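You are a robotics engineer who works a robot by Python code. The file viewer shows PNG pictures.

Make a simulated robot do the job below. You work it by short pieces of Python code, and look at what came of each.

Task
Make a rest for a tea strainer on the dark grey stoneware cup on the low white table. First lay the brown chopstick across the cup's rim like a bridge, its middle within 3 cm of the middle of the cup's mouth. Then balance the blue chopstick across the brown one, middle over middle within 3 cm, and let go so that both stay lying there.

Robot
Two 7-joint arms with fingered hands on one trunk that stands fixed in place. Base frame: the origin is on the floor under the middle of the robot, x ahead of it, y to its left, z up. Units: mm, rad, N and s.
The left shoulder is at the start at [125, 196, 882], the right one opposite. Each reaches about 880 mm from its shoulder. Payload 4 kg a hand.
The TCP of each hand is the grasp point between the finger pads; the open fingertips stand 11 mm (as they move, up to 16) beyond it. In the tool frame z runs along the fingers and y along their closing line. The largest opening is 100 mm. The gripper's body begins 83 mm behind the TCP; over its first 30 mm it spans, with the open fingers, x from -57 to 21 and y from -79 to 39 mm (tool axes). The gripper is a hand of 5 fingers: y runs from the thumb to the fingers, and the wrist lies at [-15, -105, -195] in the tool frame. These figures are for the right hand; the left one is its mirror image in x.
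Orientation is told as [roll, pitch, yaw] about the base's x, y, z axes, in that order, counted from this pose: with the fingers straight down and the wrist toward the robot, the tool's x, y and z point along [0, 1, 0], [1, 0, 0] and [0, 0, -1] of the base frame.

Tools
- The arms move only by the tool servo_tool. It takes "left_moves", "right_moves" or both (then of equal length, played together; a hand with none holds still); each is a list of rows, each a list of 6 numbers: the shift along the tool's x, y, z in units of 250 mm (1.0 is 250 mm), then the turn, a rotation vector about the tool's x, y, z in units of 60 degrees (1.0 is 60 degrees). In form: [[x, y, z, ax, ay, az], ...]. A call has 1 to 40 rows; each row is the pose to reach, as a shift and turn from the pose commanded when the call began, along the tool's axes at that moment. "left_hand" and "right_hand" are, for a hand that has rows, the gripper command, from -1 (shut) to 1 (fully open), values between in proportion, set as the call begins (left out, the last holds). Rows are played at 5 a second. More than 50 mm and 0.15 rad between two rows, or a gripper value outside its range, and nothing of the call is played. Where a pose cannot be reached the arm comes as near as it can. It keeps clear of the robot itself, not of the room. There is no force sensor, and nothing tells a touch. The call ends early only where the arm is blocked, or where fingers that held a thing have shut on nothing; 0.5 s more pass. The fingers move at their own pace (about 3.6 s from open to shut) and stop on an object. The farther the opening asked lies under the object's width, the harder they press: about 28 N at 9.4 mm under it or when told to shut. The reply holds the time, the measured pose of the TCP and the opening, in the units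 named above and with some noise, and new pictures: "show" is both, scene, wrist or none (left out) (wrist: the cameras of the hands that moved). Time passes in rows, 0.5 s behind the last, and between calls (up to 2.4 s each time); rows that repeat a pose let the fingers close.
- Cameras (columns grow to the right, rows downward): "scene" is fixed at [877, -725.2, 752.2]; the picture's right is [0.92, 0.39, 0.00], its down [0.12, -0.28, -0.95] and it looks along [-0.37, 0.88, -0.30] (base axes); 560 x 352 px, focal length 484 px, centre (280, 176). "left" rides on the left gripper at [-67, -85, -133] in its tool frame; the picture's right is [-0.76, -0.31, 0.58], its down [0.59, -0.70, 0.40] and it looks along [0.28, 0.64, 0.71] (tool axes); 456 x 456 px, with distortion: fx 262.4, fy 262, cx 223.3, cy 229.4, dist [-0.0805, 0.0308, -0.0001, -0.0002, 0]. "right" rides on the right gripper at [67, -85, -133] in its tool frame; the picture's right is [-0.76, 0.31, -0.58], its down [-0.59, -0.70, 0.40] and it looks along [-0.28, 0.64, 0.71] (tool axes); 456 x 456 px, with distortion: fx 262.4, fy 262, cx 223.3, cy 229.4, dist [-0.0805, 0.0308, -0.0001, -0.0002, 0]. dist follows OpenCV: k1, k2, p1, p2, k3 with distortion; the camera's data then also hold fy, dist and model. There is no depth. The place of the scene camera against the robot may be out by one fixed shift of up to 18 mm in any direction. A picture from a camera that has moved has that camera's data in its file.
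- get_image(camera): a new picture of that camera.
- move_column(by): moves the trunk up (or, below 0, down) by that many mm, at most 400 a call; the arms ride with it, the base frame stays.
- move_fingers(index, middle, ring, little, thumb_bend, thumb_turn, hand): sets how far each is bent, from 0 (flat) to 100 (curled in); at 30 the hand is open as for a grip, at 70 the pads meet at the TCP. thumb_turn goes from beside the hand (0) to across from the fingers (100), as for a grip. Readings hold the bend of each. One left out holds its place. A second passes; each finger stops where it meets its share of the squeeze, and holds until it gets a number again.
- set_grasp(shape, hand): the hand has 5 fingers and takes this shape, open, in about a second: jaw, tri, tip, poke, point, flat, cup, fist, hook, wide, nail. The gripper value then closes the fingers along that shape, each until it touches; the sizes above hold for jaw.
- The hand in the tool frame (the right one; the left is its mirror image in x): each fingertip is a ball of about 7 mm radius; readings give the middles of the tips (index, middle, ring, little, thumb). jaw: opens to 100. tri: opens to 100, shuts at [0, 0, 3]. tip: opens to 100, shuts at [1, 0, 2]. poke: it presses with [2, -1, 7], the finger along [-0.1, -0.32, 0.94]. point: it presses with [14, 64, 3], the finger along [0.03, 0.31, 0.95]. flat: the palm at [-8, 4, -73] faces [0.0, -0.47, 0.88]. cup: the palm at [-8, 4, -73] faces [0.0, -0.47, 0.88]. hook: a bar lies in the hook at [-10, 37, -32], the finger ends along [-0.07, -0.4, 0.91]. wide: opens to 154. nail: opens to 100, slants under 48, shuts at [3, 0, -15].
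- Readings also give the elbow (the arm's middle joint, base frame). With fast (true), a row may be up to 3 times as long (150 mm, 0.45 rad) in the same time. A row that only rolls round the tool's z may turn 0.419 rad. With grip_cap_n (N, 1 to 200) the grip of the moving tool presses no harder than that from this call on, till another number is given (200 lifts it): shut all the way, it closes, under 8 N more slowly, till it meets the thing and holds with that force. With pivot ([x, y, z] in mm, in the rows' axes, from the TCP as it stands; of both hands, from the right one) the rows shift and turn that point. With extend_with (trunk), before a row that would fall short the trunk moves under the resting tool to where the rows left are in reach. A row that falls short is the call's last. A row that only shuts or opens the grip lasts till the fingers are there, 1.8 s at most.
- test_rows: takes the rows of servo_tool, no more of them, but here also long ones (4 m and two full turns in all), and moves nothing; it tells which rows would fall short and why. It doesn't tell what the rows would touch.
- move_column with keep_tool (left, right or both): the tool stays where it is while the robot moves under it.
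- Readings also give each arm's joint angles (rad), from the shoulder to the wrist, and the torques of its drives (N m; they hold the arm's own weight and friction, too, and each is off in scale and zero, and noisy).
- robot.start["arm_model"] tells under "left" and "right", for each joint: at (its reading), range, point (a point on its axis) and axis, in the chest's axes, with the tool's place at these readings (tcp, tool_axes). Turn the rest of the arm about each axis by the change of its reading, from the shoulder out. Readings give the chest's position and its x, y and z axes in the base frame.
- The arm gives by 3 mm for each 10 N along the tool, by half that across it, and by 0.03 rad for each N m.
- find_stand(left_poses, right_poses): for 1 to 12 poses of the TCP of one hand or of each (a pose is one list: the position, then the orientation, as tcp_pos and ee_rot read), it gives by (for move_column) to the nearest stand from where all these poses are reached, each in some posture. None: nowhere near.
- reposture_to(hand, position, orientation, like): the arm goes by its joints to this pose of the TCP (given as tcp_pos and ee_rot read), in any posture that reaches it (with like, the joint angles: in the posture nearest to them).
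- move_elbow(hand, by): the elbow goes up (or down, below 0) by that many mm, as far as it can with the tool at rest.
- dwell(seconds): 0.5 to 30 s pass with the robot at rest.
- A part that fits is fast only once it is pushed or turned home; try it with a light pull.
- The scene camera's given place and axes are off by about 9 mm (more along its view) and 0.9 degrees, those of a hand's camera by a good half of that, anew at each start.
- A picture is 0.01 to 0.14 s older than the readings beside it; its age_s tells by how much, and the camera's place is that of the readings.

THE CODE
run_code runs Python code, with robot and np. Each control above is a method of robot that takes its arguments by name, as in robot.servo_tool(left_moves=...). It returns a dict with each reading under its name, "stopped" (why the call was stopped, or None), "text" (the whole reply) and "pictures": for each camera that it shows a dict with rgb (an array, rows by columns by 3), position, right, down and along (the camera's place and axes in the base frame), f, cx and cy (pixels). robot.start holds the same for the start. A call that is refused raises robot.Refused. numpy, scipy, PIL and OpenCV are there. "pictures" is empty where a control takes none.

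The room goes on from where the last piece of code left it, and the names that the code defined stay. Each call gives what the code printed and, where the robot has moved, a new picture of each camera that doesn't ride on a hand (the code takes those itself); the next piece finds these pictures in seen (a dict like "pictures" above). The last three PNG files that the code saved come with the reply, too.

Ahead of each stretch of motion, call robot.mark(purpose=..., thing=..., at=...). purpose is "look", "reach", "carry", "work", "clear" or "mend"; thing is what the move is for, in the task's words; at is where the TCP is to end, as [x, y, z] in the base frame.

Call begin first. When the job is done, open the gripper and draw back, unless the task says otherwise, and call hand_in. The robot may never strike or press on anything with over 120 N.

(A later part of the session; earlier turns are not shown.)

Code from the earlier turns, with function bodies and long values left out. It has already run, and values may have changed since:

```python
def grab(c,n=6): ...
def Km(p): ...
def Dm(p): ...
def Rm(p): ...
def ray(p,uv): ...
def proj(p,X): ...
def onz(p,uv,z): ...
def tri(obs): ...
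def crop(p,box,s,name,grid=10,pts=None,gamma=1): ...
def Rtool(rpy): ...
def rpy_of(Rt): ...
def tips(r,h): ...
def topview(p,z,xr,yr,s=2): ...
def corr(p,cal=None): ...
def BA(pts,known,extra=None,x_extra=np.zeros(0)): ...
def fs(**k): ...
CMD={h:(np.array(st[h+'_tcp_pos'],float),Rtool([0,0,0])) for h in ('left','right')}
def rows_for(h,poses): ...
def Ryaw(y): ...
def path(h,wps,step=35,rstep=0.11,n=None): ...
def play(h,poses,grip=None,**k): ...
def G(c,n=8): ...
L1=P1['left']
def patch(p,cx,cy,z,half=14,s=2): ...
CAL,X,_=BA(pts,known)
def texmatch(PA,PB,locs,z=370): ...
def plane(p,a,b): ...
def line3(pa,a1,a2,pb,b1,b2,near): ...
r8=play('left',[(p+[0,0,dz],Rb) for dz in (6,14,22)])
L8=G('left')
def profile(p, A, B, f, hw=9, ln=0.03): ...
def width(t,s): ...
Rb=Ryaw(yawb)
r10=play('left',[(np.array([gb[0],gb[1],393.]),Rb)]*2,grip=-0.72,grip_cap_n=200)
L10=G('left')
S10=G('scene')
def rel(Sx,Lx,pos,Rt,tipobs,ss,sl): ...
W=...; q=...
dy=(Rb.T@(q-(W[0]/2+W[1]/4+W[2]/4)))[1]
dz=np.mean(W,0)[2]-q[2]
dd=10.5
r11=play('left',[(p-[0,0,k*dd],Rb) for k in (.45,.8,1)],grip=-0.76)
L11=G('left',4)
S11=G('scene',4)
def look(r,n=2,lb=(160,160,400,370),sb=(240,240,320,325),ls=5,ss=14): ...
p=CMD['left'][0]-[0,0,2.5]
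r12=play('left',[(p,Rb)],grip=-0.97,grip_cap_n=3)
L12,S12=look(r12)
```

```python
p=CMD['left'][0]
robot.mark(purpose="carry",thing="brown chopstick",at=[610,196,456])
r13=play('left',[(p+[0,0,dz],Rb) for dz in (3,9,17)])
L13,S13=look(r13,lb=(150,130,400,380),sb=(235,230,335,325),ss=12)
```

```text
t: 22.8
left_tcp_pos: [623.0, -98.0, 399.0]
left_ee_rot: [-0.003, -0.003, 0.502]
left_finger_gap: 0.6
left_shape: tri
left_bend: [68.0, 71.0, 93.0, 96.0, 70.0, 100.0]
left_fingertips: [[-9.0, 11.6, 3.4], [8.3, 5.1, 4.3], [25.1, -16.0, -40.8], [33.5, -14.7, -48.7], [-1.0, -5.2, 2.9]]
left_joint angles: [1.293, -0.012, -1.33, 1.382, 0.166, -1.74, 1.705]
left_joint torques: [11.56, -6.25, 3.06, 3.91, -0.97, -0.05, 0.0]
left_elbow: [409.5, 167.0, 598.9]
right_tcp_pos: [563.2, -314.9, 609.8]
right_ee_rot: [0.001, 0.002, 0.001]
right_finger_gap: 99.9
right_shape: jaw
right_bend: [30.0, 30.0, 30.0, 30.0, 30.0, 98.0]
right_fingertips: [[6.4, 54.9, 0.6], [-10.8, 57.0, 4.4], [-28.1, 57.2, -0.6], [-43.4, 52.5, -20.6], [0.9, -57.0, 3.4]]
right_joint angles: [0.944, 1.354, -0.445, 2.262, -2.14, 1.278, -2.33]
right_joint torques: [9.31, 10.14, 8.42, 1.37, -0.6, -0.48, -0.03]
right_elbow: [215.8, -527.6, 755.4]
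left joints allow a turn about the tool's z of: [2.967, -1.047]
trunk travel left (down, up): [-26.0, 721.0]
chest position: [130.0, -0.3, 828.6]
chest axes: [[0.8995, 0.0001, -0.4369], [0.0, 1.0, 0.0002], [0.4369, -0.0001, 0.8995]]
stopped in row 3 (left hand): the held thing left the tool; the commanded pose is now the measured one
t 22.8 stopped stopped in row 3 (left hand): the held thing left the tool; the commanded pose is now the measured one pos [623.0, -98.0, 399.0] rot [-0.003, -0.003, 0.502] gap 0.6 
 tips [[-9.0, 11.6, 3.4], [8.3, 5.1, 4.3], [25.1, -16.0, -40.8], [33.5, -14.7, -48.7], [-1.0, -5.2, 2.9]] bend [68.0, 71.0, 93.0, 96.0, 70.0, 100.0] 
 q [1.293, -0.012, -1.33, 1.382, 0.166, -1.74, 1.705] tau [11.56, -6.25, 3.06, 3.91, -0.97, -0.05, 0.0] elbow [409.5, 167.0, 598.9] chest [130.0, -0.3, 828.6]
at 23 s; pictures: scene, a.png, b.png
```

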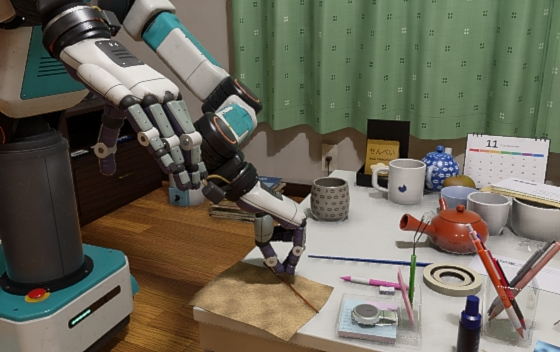

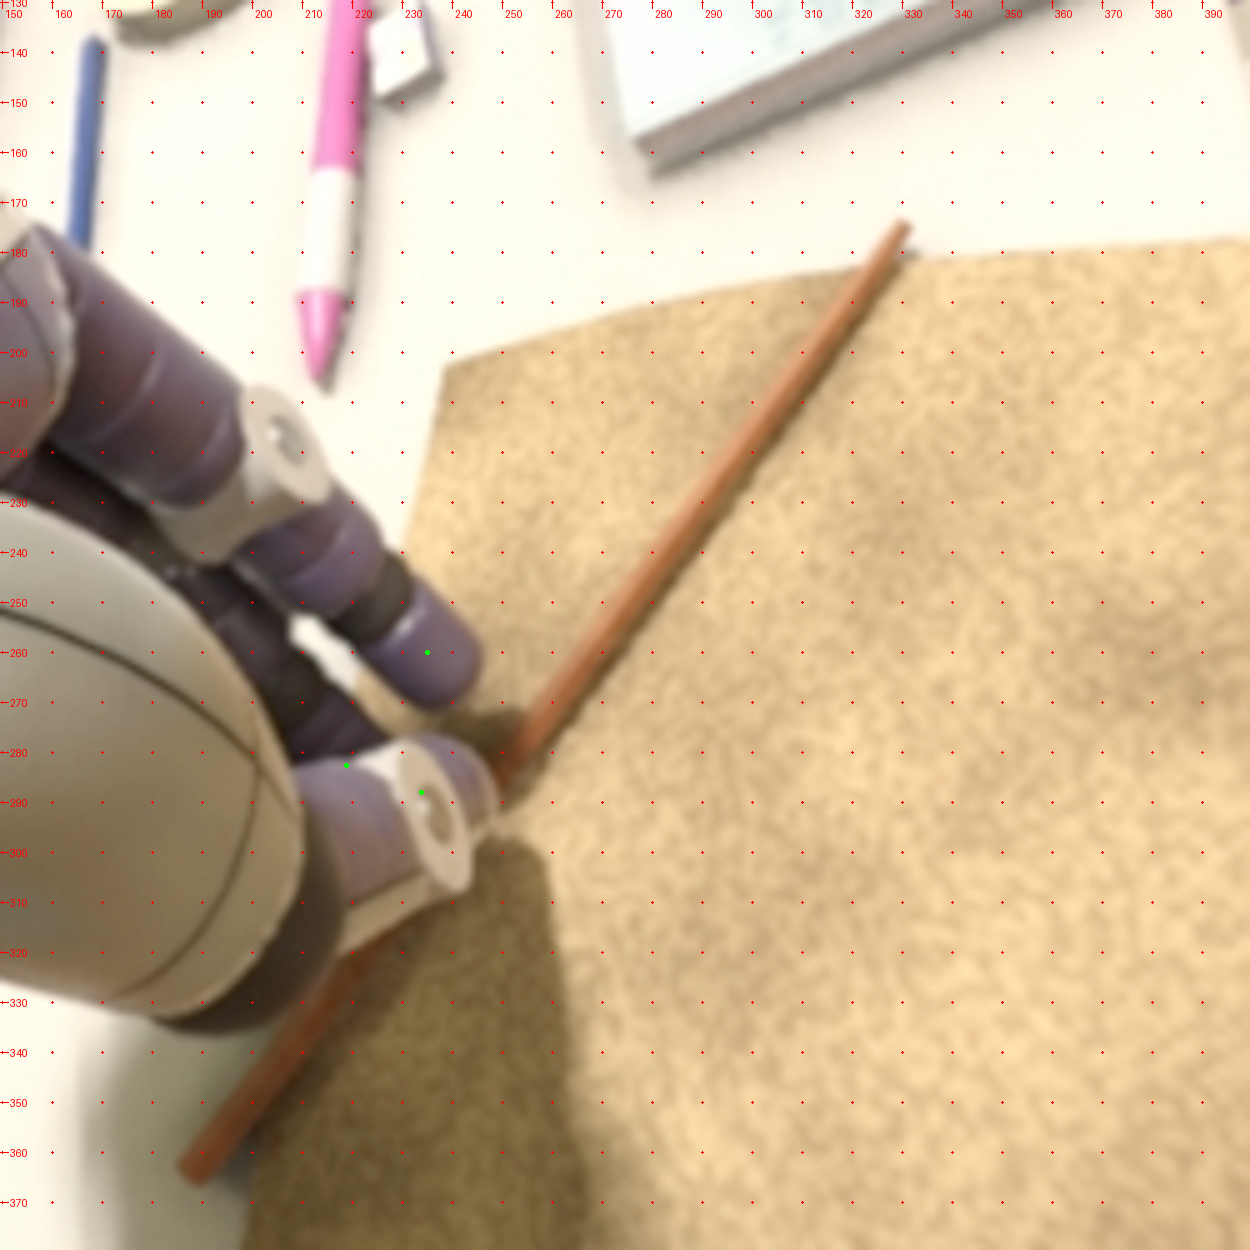

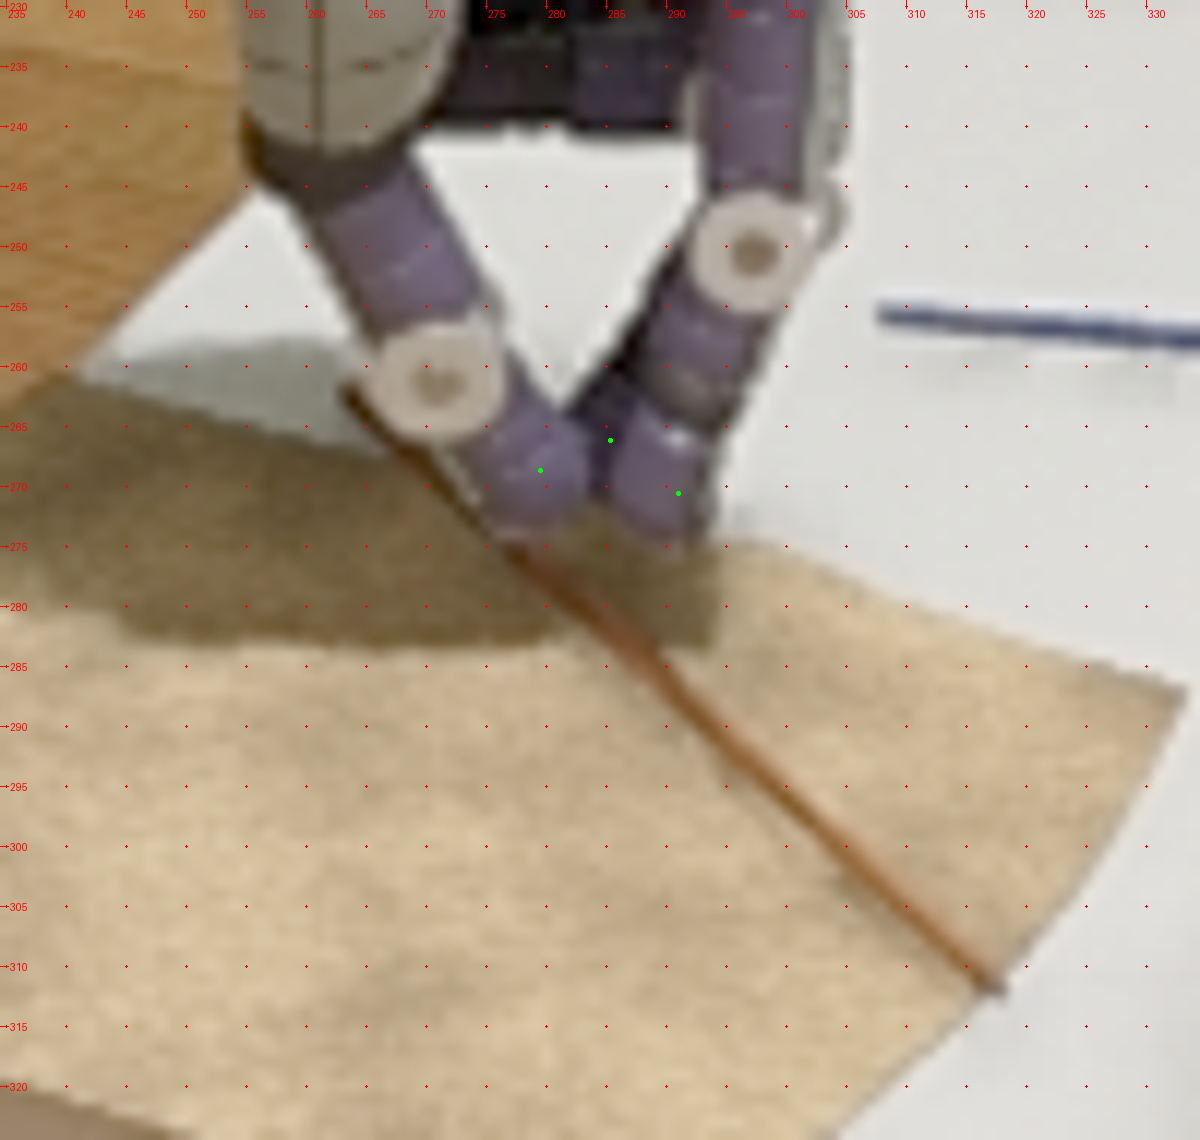

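```python
CMD['left']=(np.array(r13['left_tcp_pos'],float),Rtool(r13['left_ee_rot']))
L13=G('left');S13=G('scene')
a,b=corr(S13),corr(L13)
tipB,e=tri([(a,(317.3,312)),(b,(330.6,174.3))]); print(tipB,e)
endB,e=tri([(a,(263.6,261.8)),(b,(187.5,364.3))]); print(endB,e)
u_=(endB-tipB); print(np.linalg.norm(u_)); u_/=np.linalg.norm(u_)
yawb=np.degrees(np.arctan2(u_[1],u_[0]))-90; Rb=Ryaw(yawb); gb=endB-62*u_; print(yawb,gb)
robot.mark(purpose="mend",thing="brown chopstick",at=[float(gb[0]),float(gb[1]),384.0])
ps=path('left',[([gb[0],gb[1],396],Rb)])+[(np.array([gb[0],gb[1],z]),Rb) for z in (390,386)]
t=robot.test_rows(left_moves=rows_for('left',ps)); print(t['text'])
if 'every row' in t['text'] and 45<yawb<57:
    r14=play('left',ps,grip=-0.70,grip_cap_n=200)
    L14,S14=look(r14,n=6,lb=(150,140,400,380),sb=(245,235,335,325),ss=13)
```

```text
[ 699.49888004 -160.72881333  374.43100531] [array([ 0.2, -0.2]), array([0.5, 0.4])]
[570.83112571 -54.33352346 376.56545404] [array([ 0.2, -0.1]), array([0.3, 0.4])]
166.97276599322143
50.41267456341359 [618.6077839  -93.84001383 375.77289472]
every row is in reach
left fingertips at the last pose, as now bent (base frame): [[632.0, -91.0, 383.0], [614.0, -84.0, 382.0], [589.0, -91.0, 427.0], [582.0, -84.0, 435.0], [615.0, -98.0, 383.0]]
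t 24.6 stopped None pos [618.8, -93.0, 385.1] rot [-0.004, -0.002, 0.88] gap 12.9 
 tips [[-8.9, 14.8, 3.0], [9.0, 14.7, 3.6], [25.1, -16.0, -40.8], [33.5, -14.7, -48.7], [0.0, -15.1, 2.6]] bend [63.0, 64.0, 93.0, 96.0, 65.0, 100.0] 
 q [1.415, -0.108, -1.489, 1.175, 0.415, -1.831, 2.126] tau [11.9, -6.47, 2.98, 2.45, -0.74, -0.16, -0.05] elbow [427.2, 129.3, 632.2] chest [129.7, -0.3, 829.1]
at 25 s; pictures: scene, a.png, b.png
```

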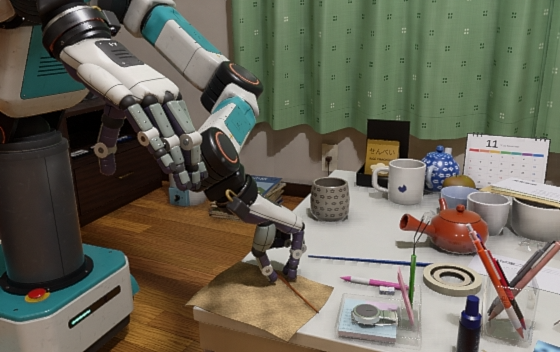

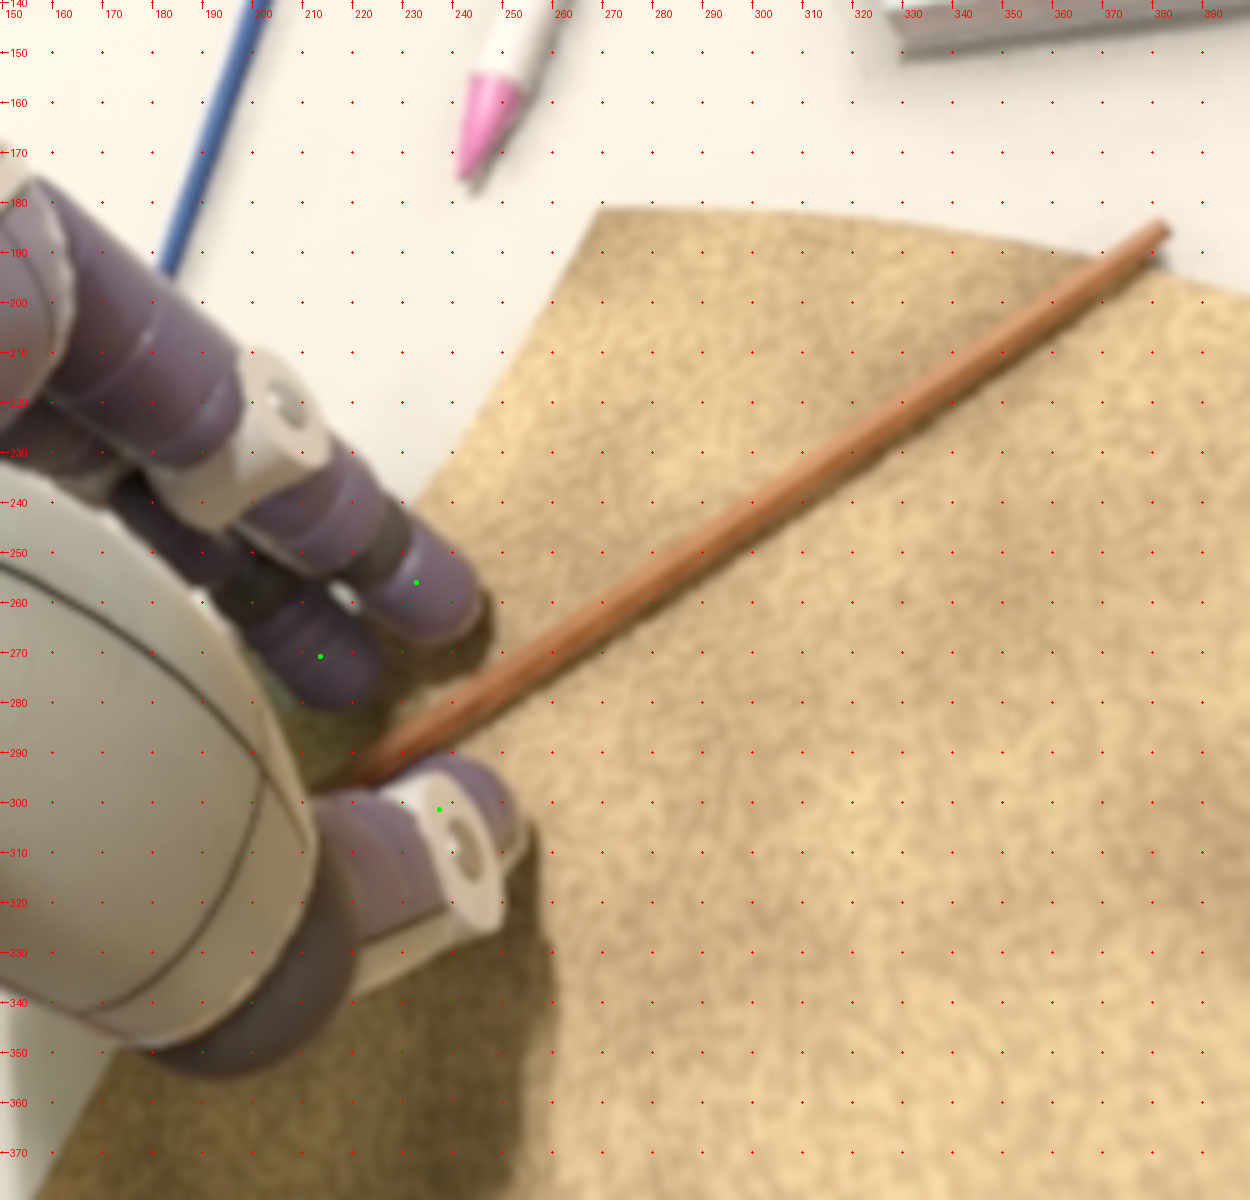

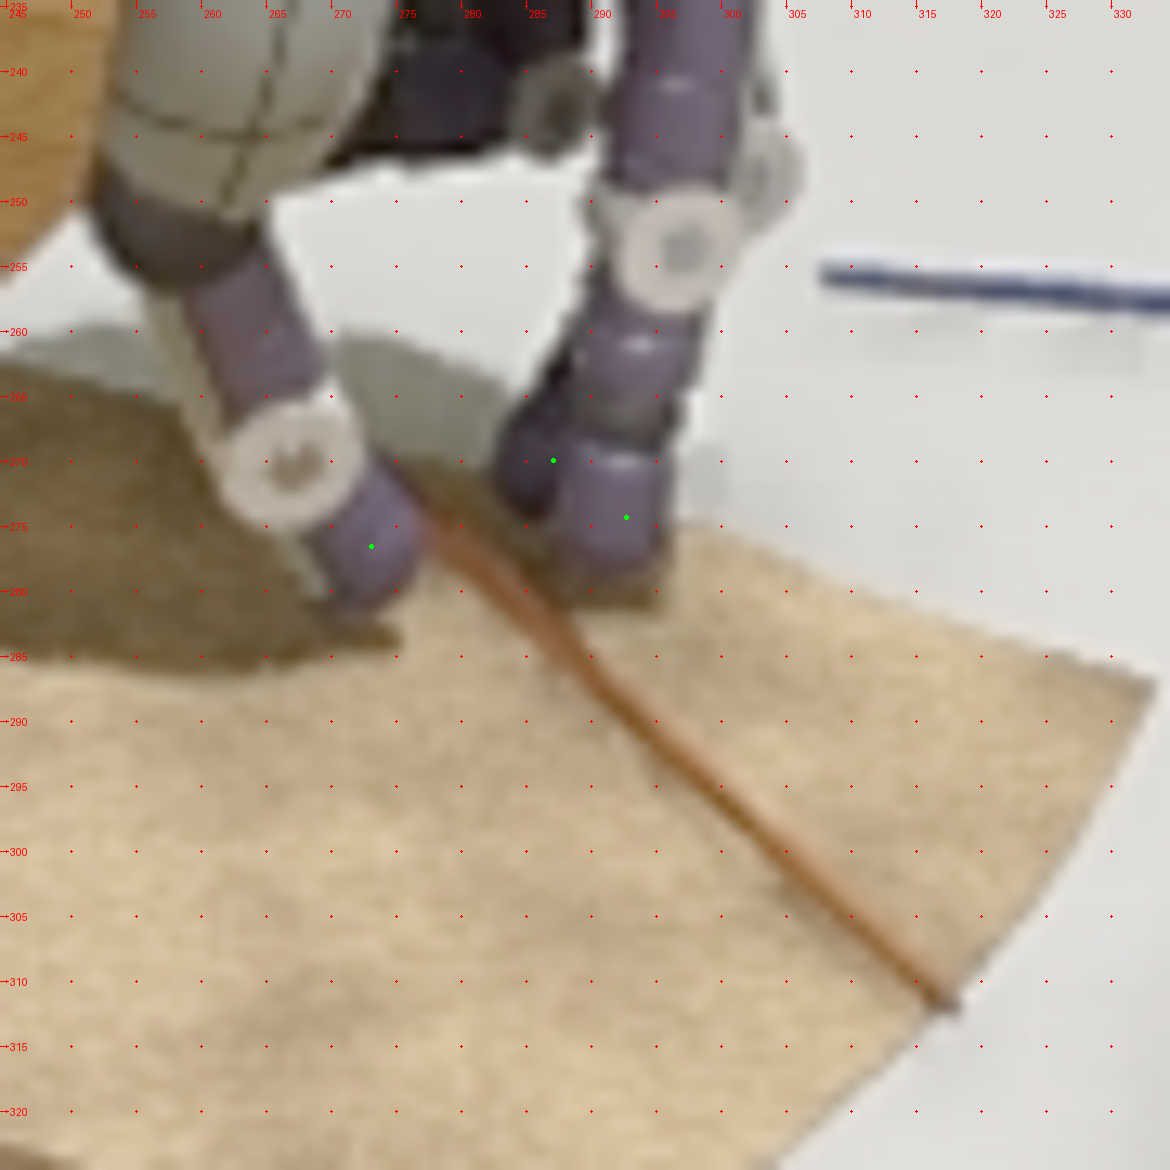

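```python
W,q,u_=rel(S14,L14,np.array(r14['left_tcp_pos']),Rb,{'thumb':((272.7,276.3),(240.6,303.2)),'index':((291.8,274.4),(235.7,257.7)),'middle':((286.7,270.2),(215.3,271.7))},[(280,277),(317.3,312)],[(240,281.3),(382.3,184.7)])
W,q,u_=rel(S11,L11,np.array(r11['left_tcp_pos']),Ryaw(28.7),{'thumb':((274.6,277.6),(238.3,299.7)),'index':((290.8,279.5),(236,260))},[(278,260.5),(291.3,317.5)],[(240,281),(374.4,188.3)])
# light direction and shadow based heights
crop(L14,(195,235,285,335),11,'a.png',grid=5,gamma=.5)
crop(L12,(195,235,285,335),11,'b.png',grid=5,gamma=.5)
Sm=G('scene',20); crop(Sm,(90,130,215,200),12,'c.png',gamma=.6)
```

```text
thumb [ -2.5 -17.6   0.6] [ 609.5 -108.2  384.5] [array([-0.3,  0.1]), array([-0.3, -0.9])]
index [-10.8  11.8   1.6] [634.7 -90.8 383.5] [array([-0.2,  0.1]), array([-0.3, -0.5])]
middle [ 7.8 13.2  3.3] [621.2 -77.9 381.8] [array([-0.1,  0.1]), array([-0.1, -0.2])]
stick [-1.7  0.7 11.6] [620.6 -93.5 373.5] [ 1.     0.    -0.015]
thumb [ -0.5 -12.6   3.4] [ 611.9 -105.   381.4] [array([ 0., -0.]), array([0.1, 0.1])]
index [-9.5 11.6  3.6] [ 637.5 -101.3  381.2] [array([ 0.1, -0.1]), array([0.4, 0.3])]
stick [-5.  -0.8  6.6] [ 624.4 -103.3  378.2] [-1.    -0.003  0.001]
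at 25 s; pictures: a.png, b.png, c.png
```

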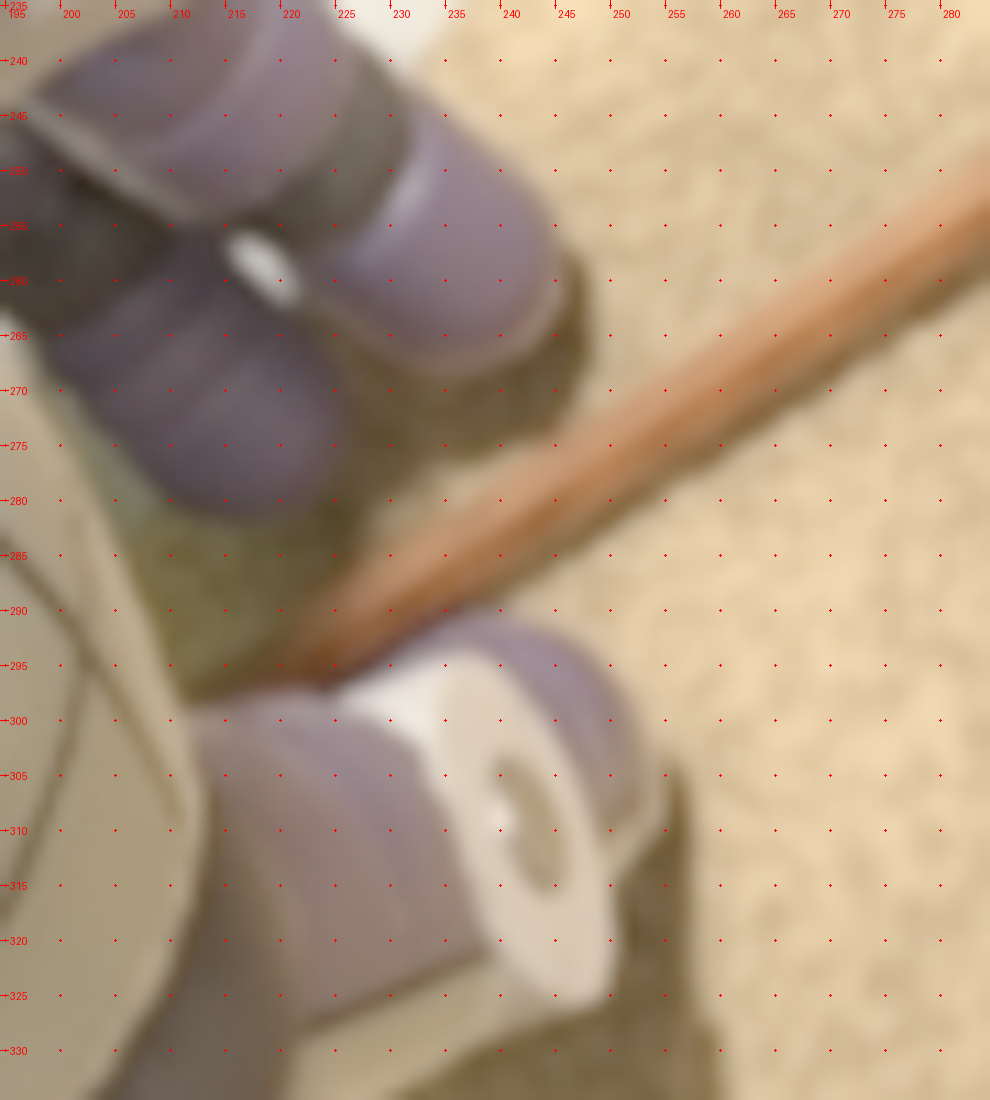

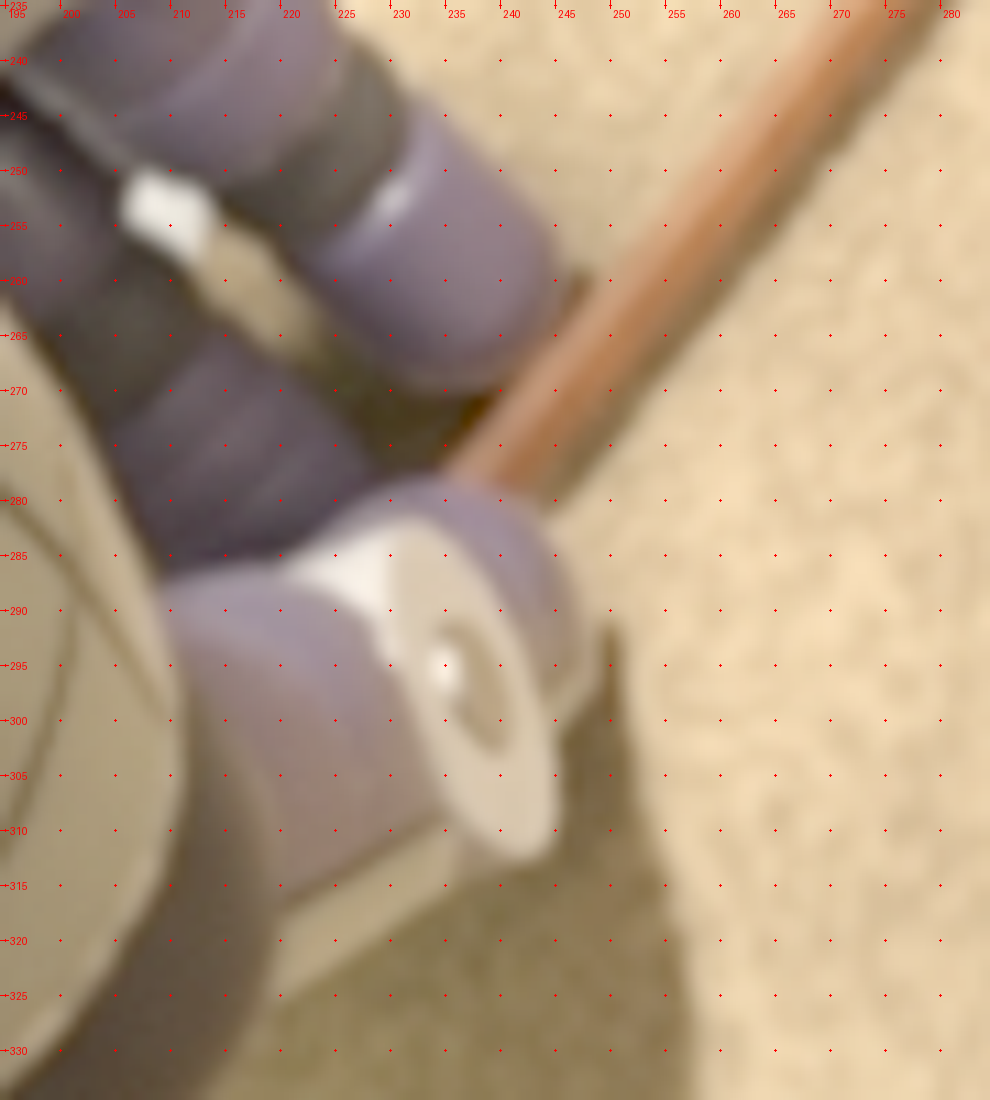

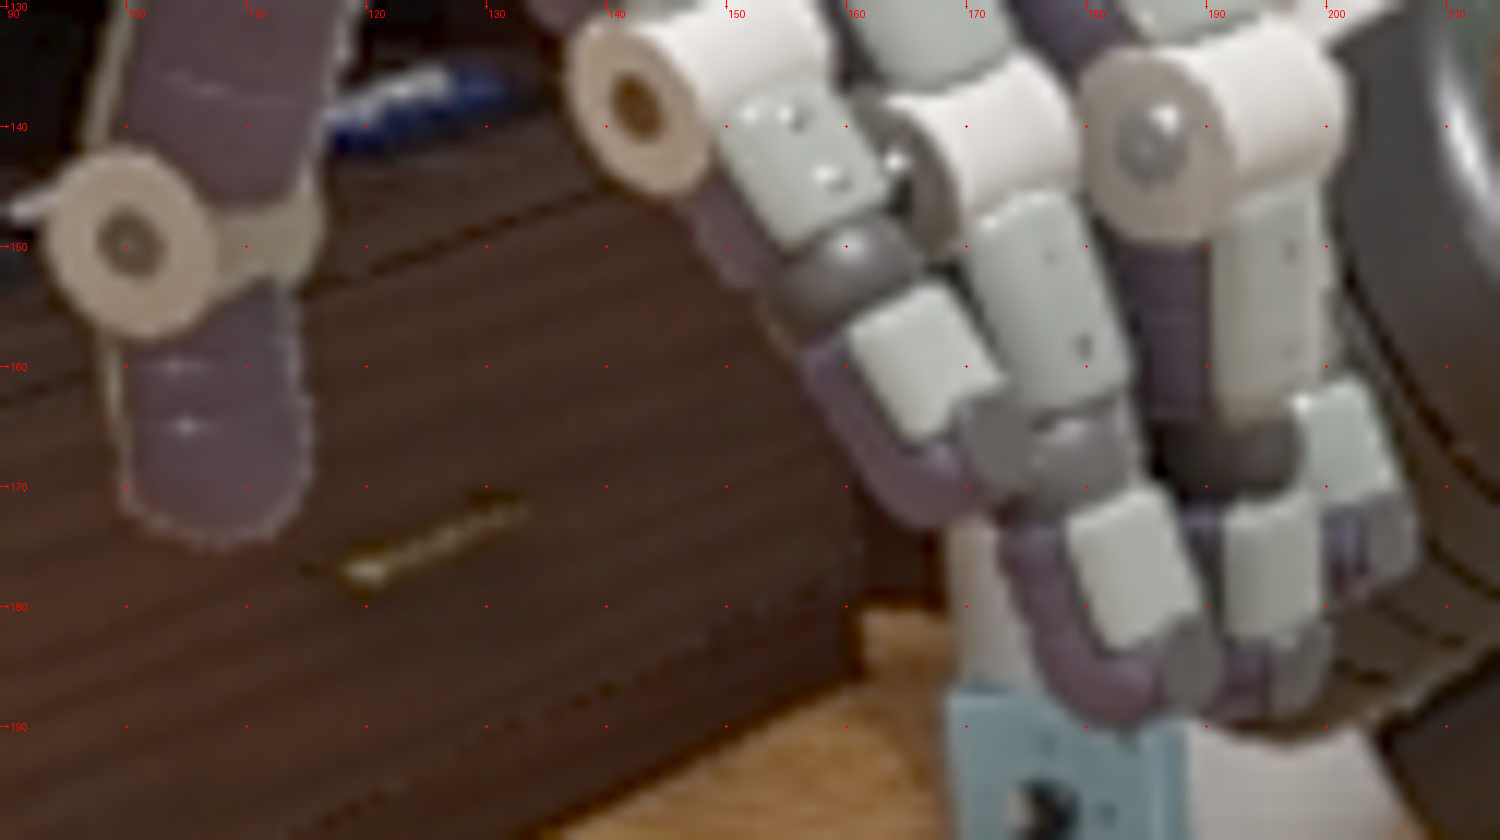

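```python
p=CMD['left'][0]-[0,0,1.0]
robot.mark(purpose="mend",thing="brown chopstick",at=[float(v) for v in p])
r15=play('left',[(p,Rb),(p,Rb)],grip=-1,grip_cap_n=4)
L15,S15=look(r15,n=2,lb=(150,140,400,380),sb=(245,235,335,325),ss=13)
```

```text
t 25.4 stopped None pos [616.7, -93.6, 384.9] rot [-0.003, 0.0, 0.878] gap 0.1 
 tips [[-9.0, 5.1, 1.5], [7.7, 7.6, 4.4], [25.1, -16.0, -40.8], [33.5, -14.7, -48.7], [-0.5, -6.6, 4.2]] bend [71.0, 70.0, 93.0, 96.0, 70.0, 100.0] 
 q [1.433, -0.105, -1.513, 1.182, 0.445, -1.826, 2.145] tau [11.52, -5.12, 2.89, 3.0, -0.71, -0.19, 0.03] elbow [429.7, 131.6, 632.4] chest [130.1, -0.3, 828.3]
at 25 s; pictures: scene, a.png, b.png
```

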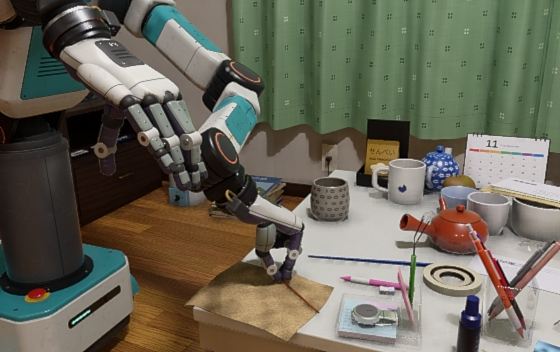

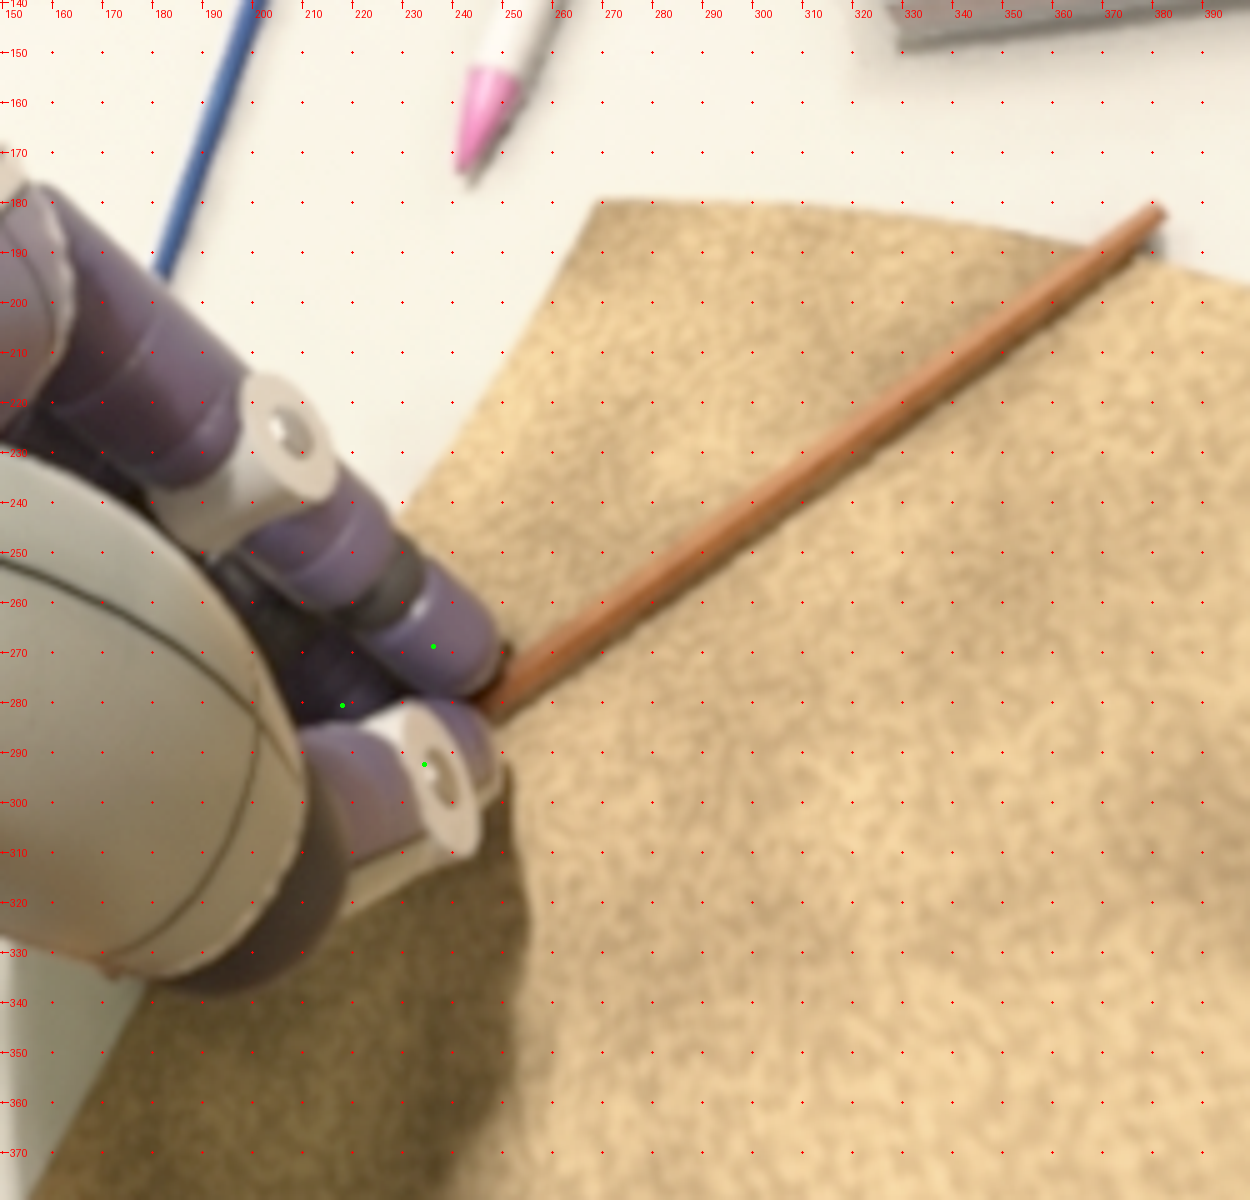

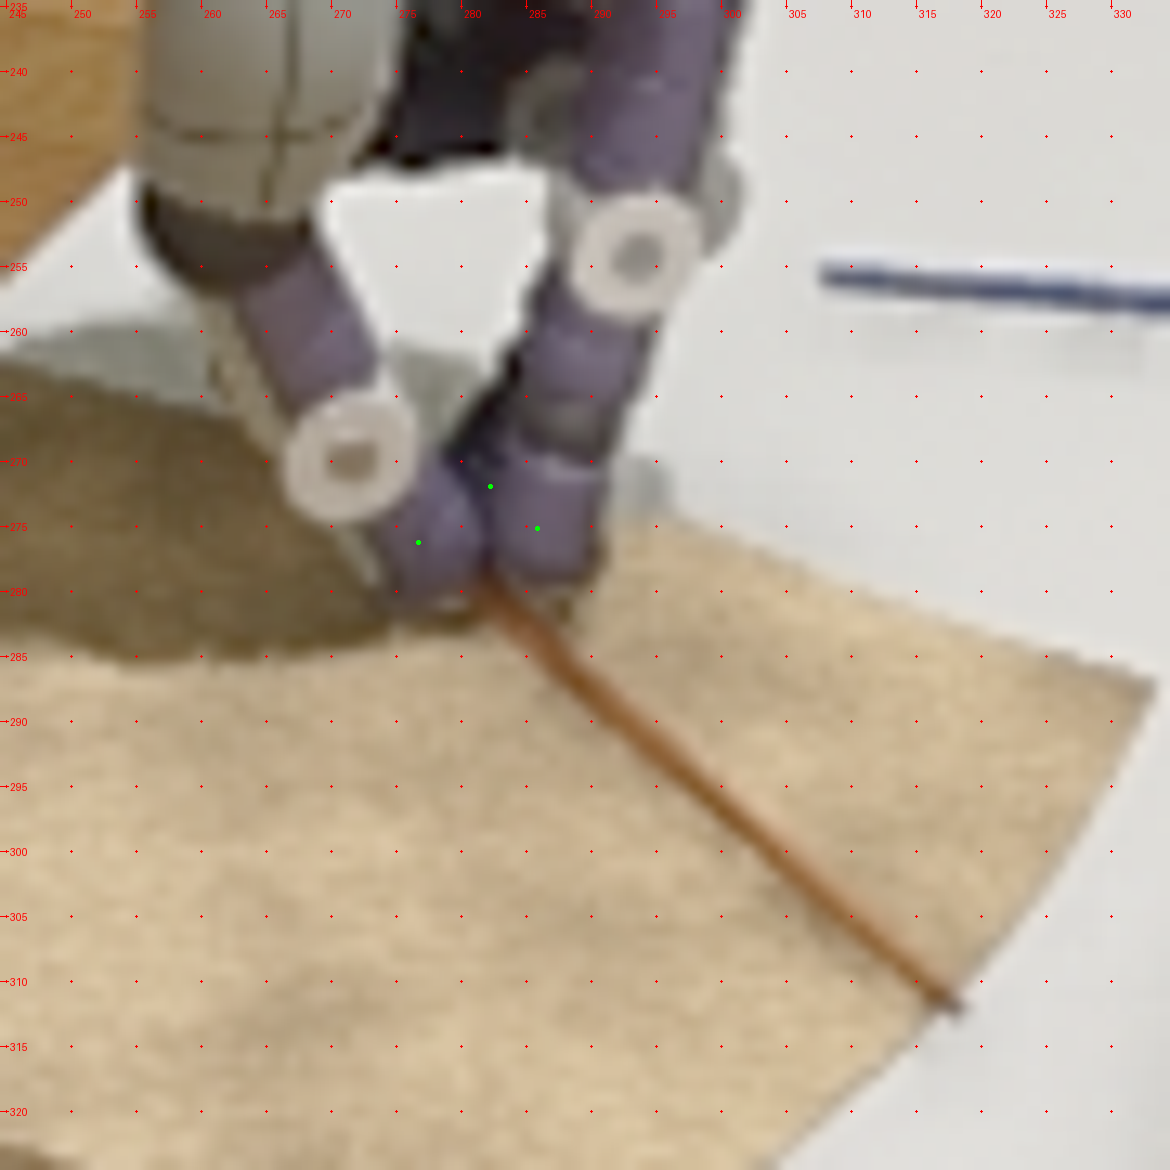

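```python
p=CMD['left'][0]
robot.mark(purpose="carry",thing="brown chopstick",at=[610,196,456])
r16=play('left',[(p+[0,0,dz],Rb) for dz in (4,12)])
L16,S16=look(r16,n=2,lb=(150,140,400,380),sb=(245,235,335,325),ss=13)
```

```text
t 26.4 stopped None pos [618.4, -93.9, 396.3] rot [-0.003, 0.0, 0.878] gap 0.1 
 tips [[-9.6, 3.5, 1.6], [8.1, 3.6, 4.3], [22.6, -19.2, -50.1], [31.7, -17.1, -57.6], [0.2, -3.7, 3.3]] bend [71.0, 71.0, 99.0, 100.0, 70.0, 100.0] 
 q [1.464, -0.098, -1.531, 1.206, 0.487, -1.84, 2.161] tau [11.98, -5.79, 3.27, 2.45, -0.81, -0.27, -0.01] elbow [436.1, 133.4, 643.0] chest [129.9, -0.3, 828.8]
at 26 s; pictures: scene, a.png, b.png
```

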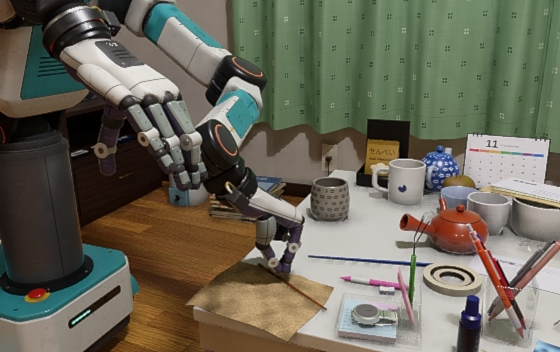

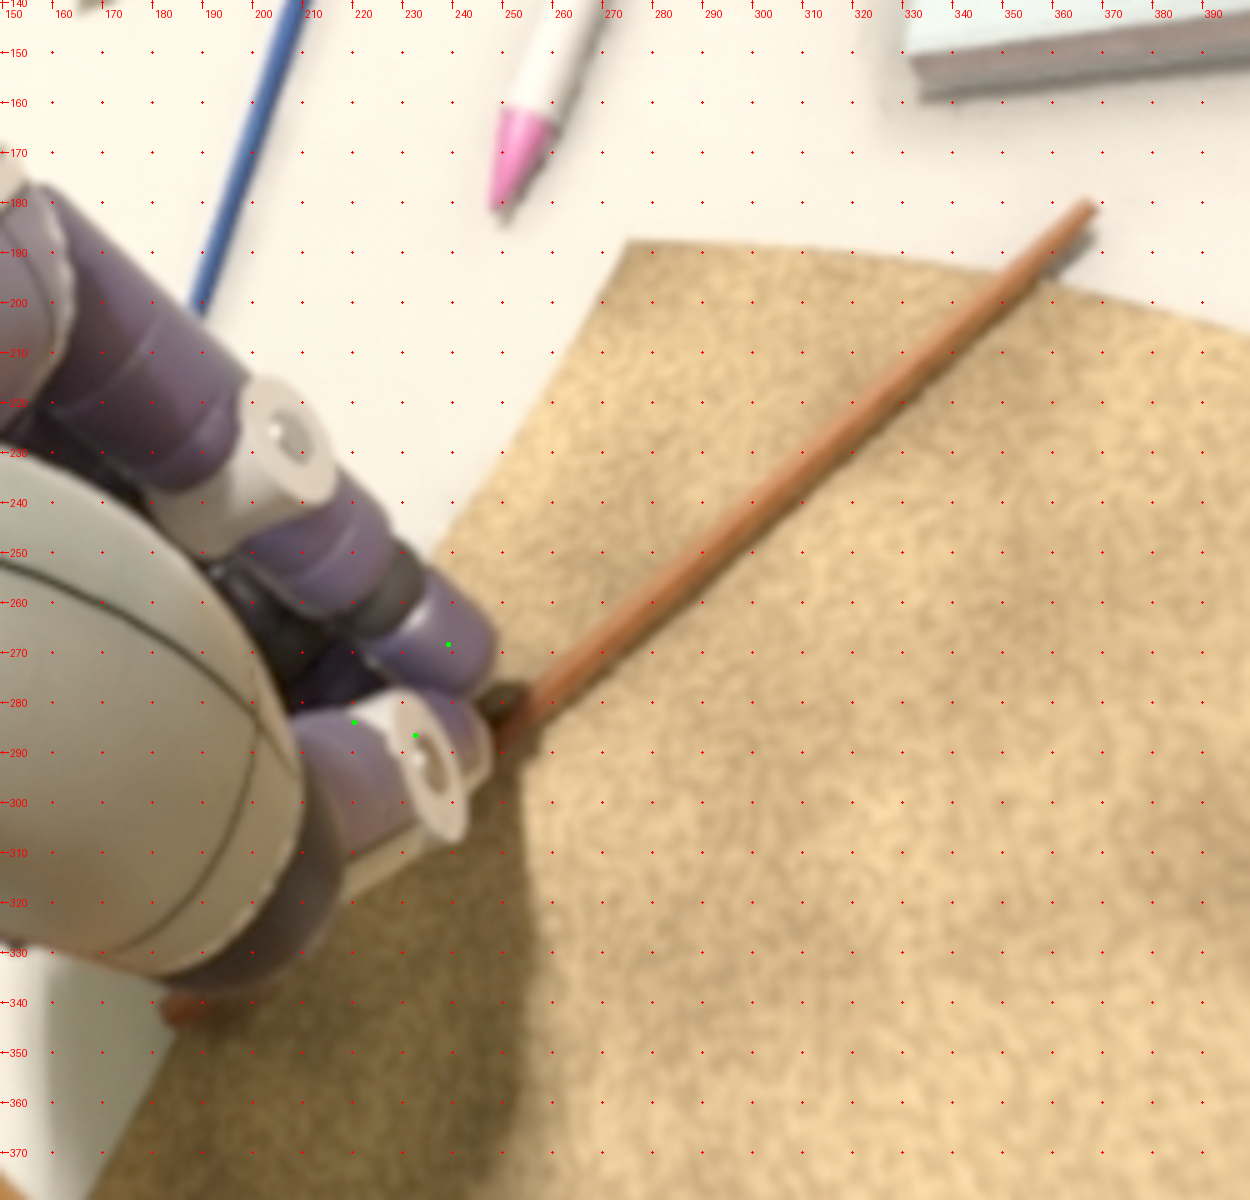

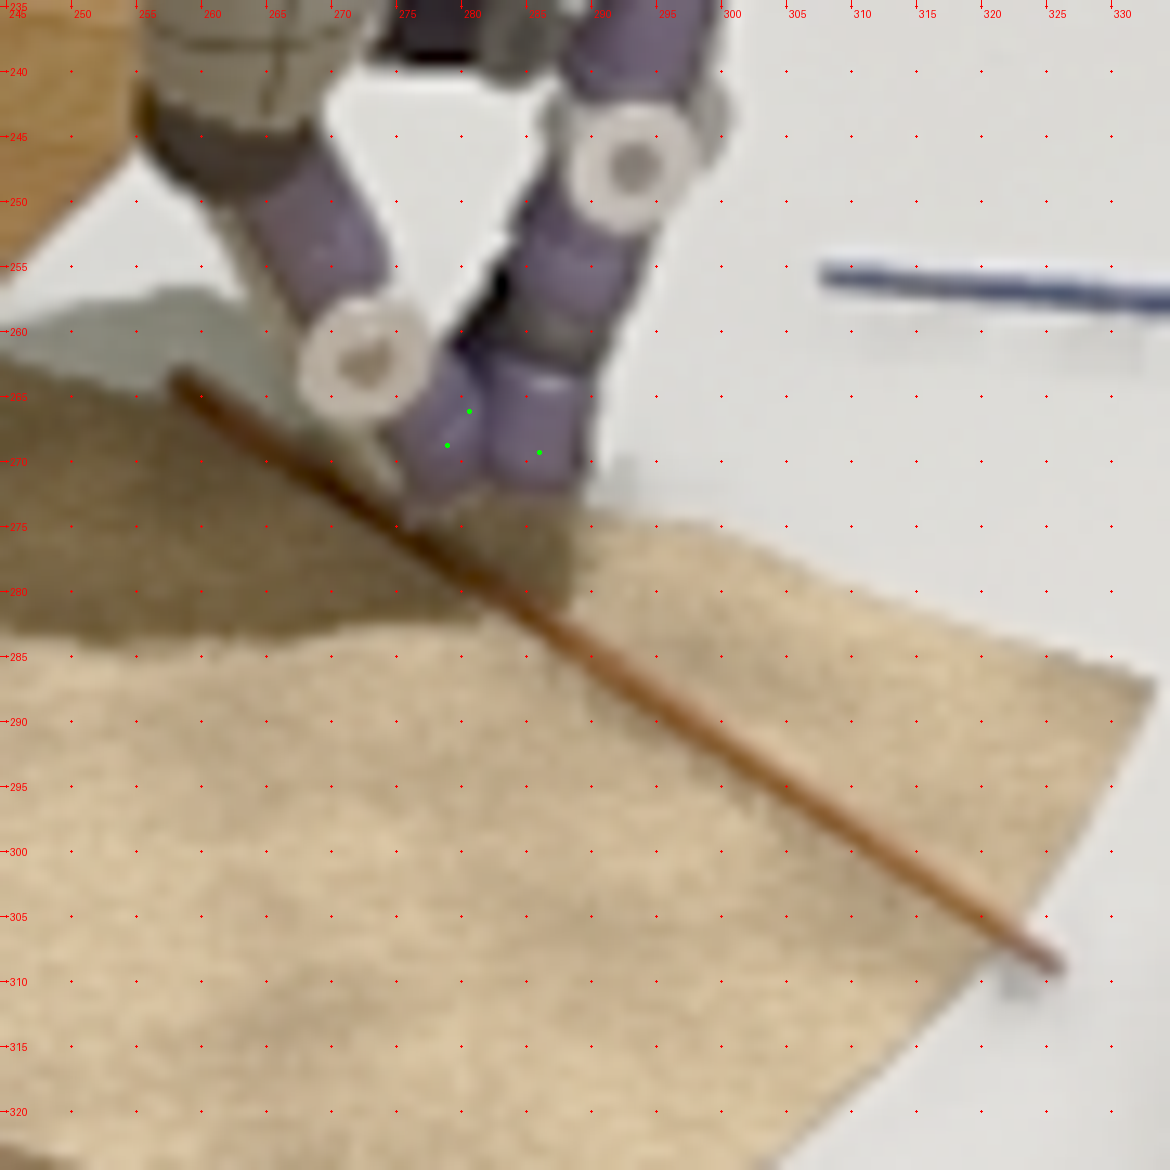

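```python
L16=G('left',12);S16=G('scene',12)
crop(L16,(330,165,390,215),20,'a.png',grid=5)
crop(L16,(230,150,290,200),20,'b.png',grid=5)
crop(L16,(0,0,456,456),3,'c.png',grid=20)
b=corr(L16)
for nm,o,s_ in (('brown',(367.8,180.3),(367.5,186.8)),('pen',(248.3,182),(250,185))):
    A,B=onz(b,o,369),onz(b,s_,369); v=ray(b,o); print(nm,A.round(1),(B-A).round(2),(v[:2]/v[2]).round(2))
b=corr(L1)
print('handle shadow',onz(b,(320,167),369),X['handle'],'cup shadow',onz(b,(322,346),369),onz(b,(290,318),369),X['cup'])
b=corr(L8); print(onz(b,(250,288),370),onz(b,(362,189),370),onz(b,(362.5,183),370),tips(r8,'left')[[0,4]])
```

```text
brown [ 711.6 -147.8  369. ] [-4.81 -1.    0.  ] [-0.61 -0.31]
pen [704.3 -52.2 369. ] [-2.83 -3.2   0.  ] [-0.56 -0.91]
handle shadow [766.94346429 107.82349317 369.        ] [776.82051088  96.53517737 419.56099088] cup shadow [558.15804709 236.40383934 369.        ] [603.02974264 254.81352325 369.        ] [608.93810004 196.41200431 442.90278777]
[ 613.70548885 -111.75925541  370.        ] [ 667.65893921 -185.73522311  370.        ] [ 671.73864955 -186.59203589  370.        ] [[ 620.15458512 -105.16448539  402.81820597]
 [ 607.82501685 -109.02043394  398.69832649]]
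at 26 s; pictures: a.png, b.png, c.png
```

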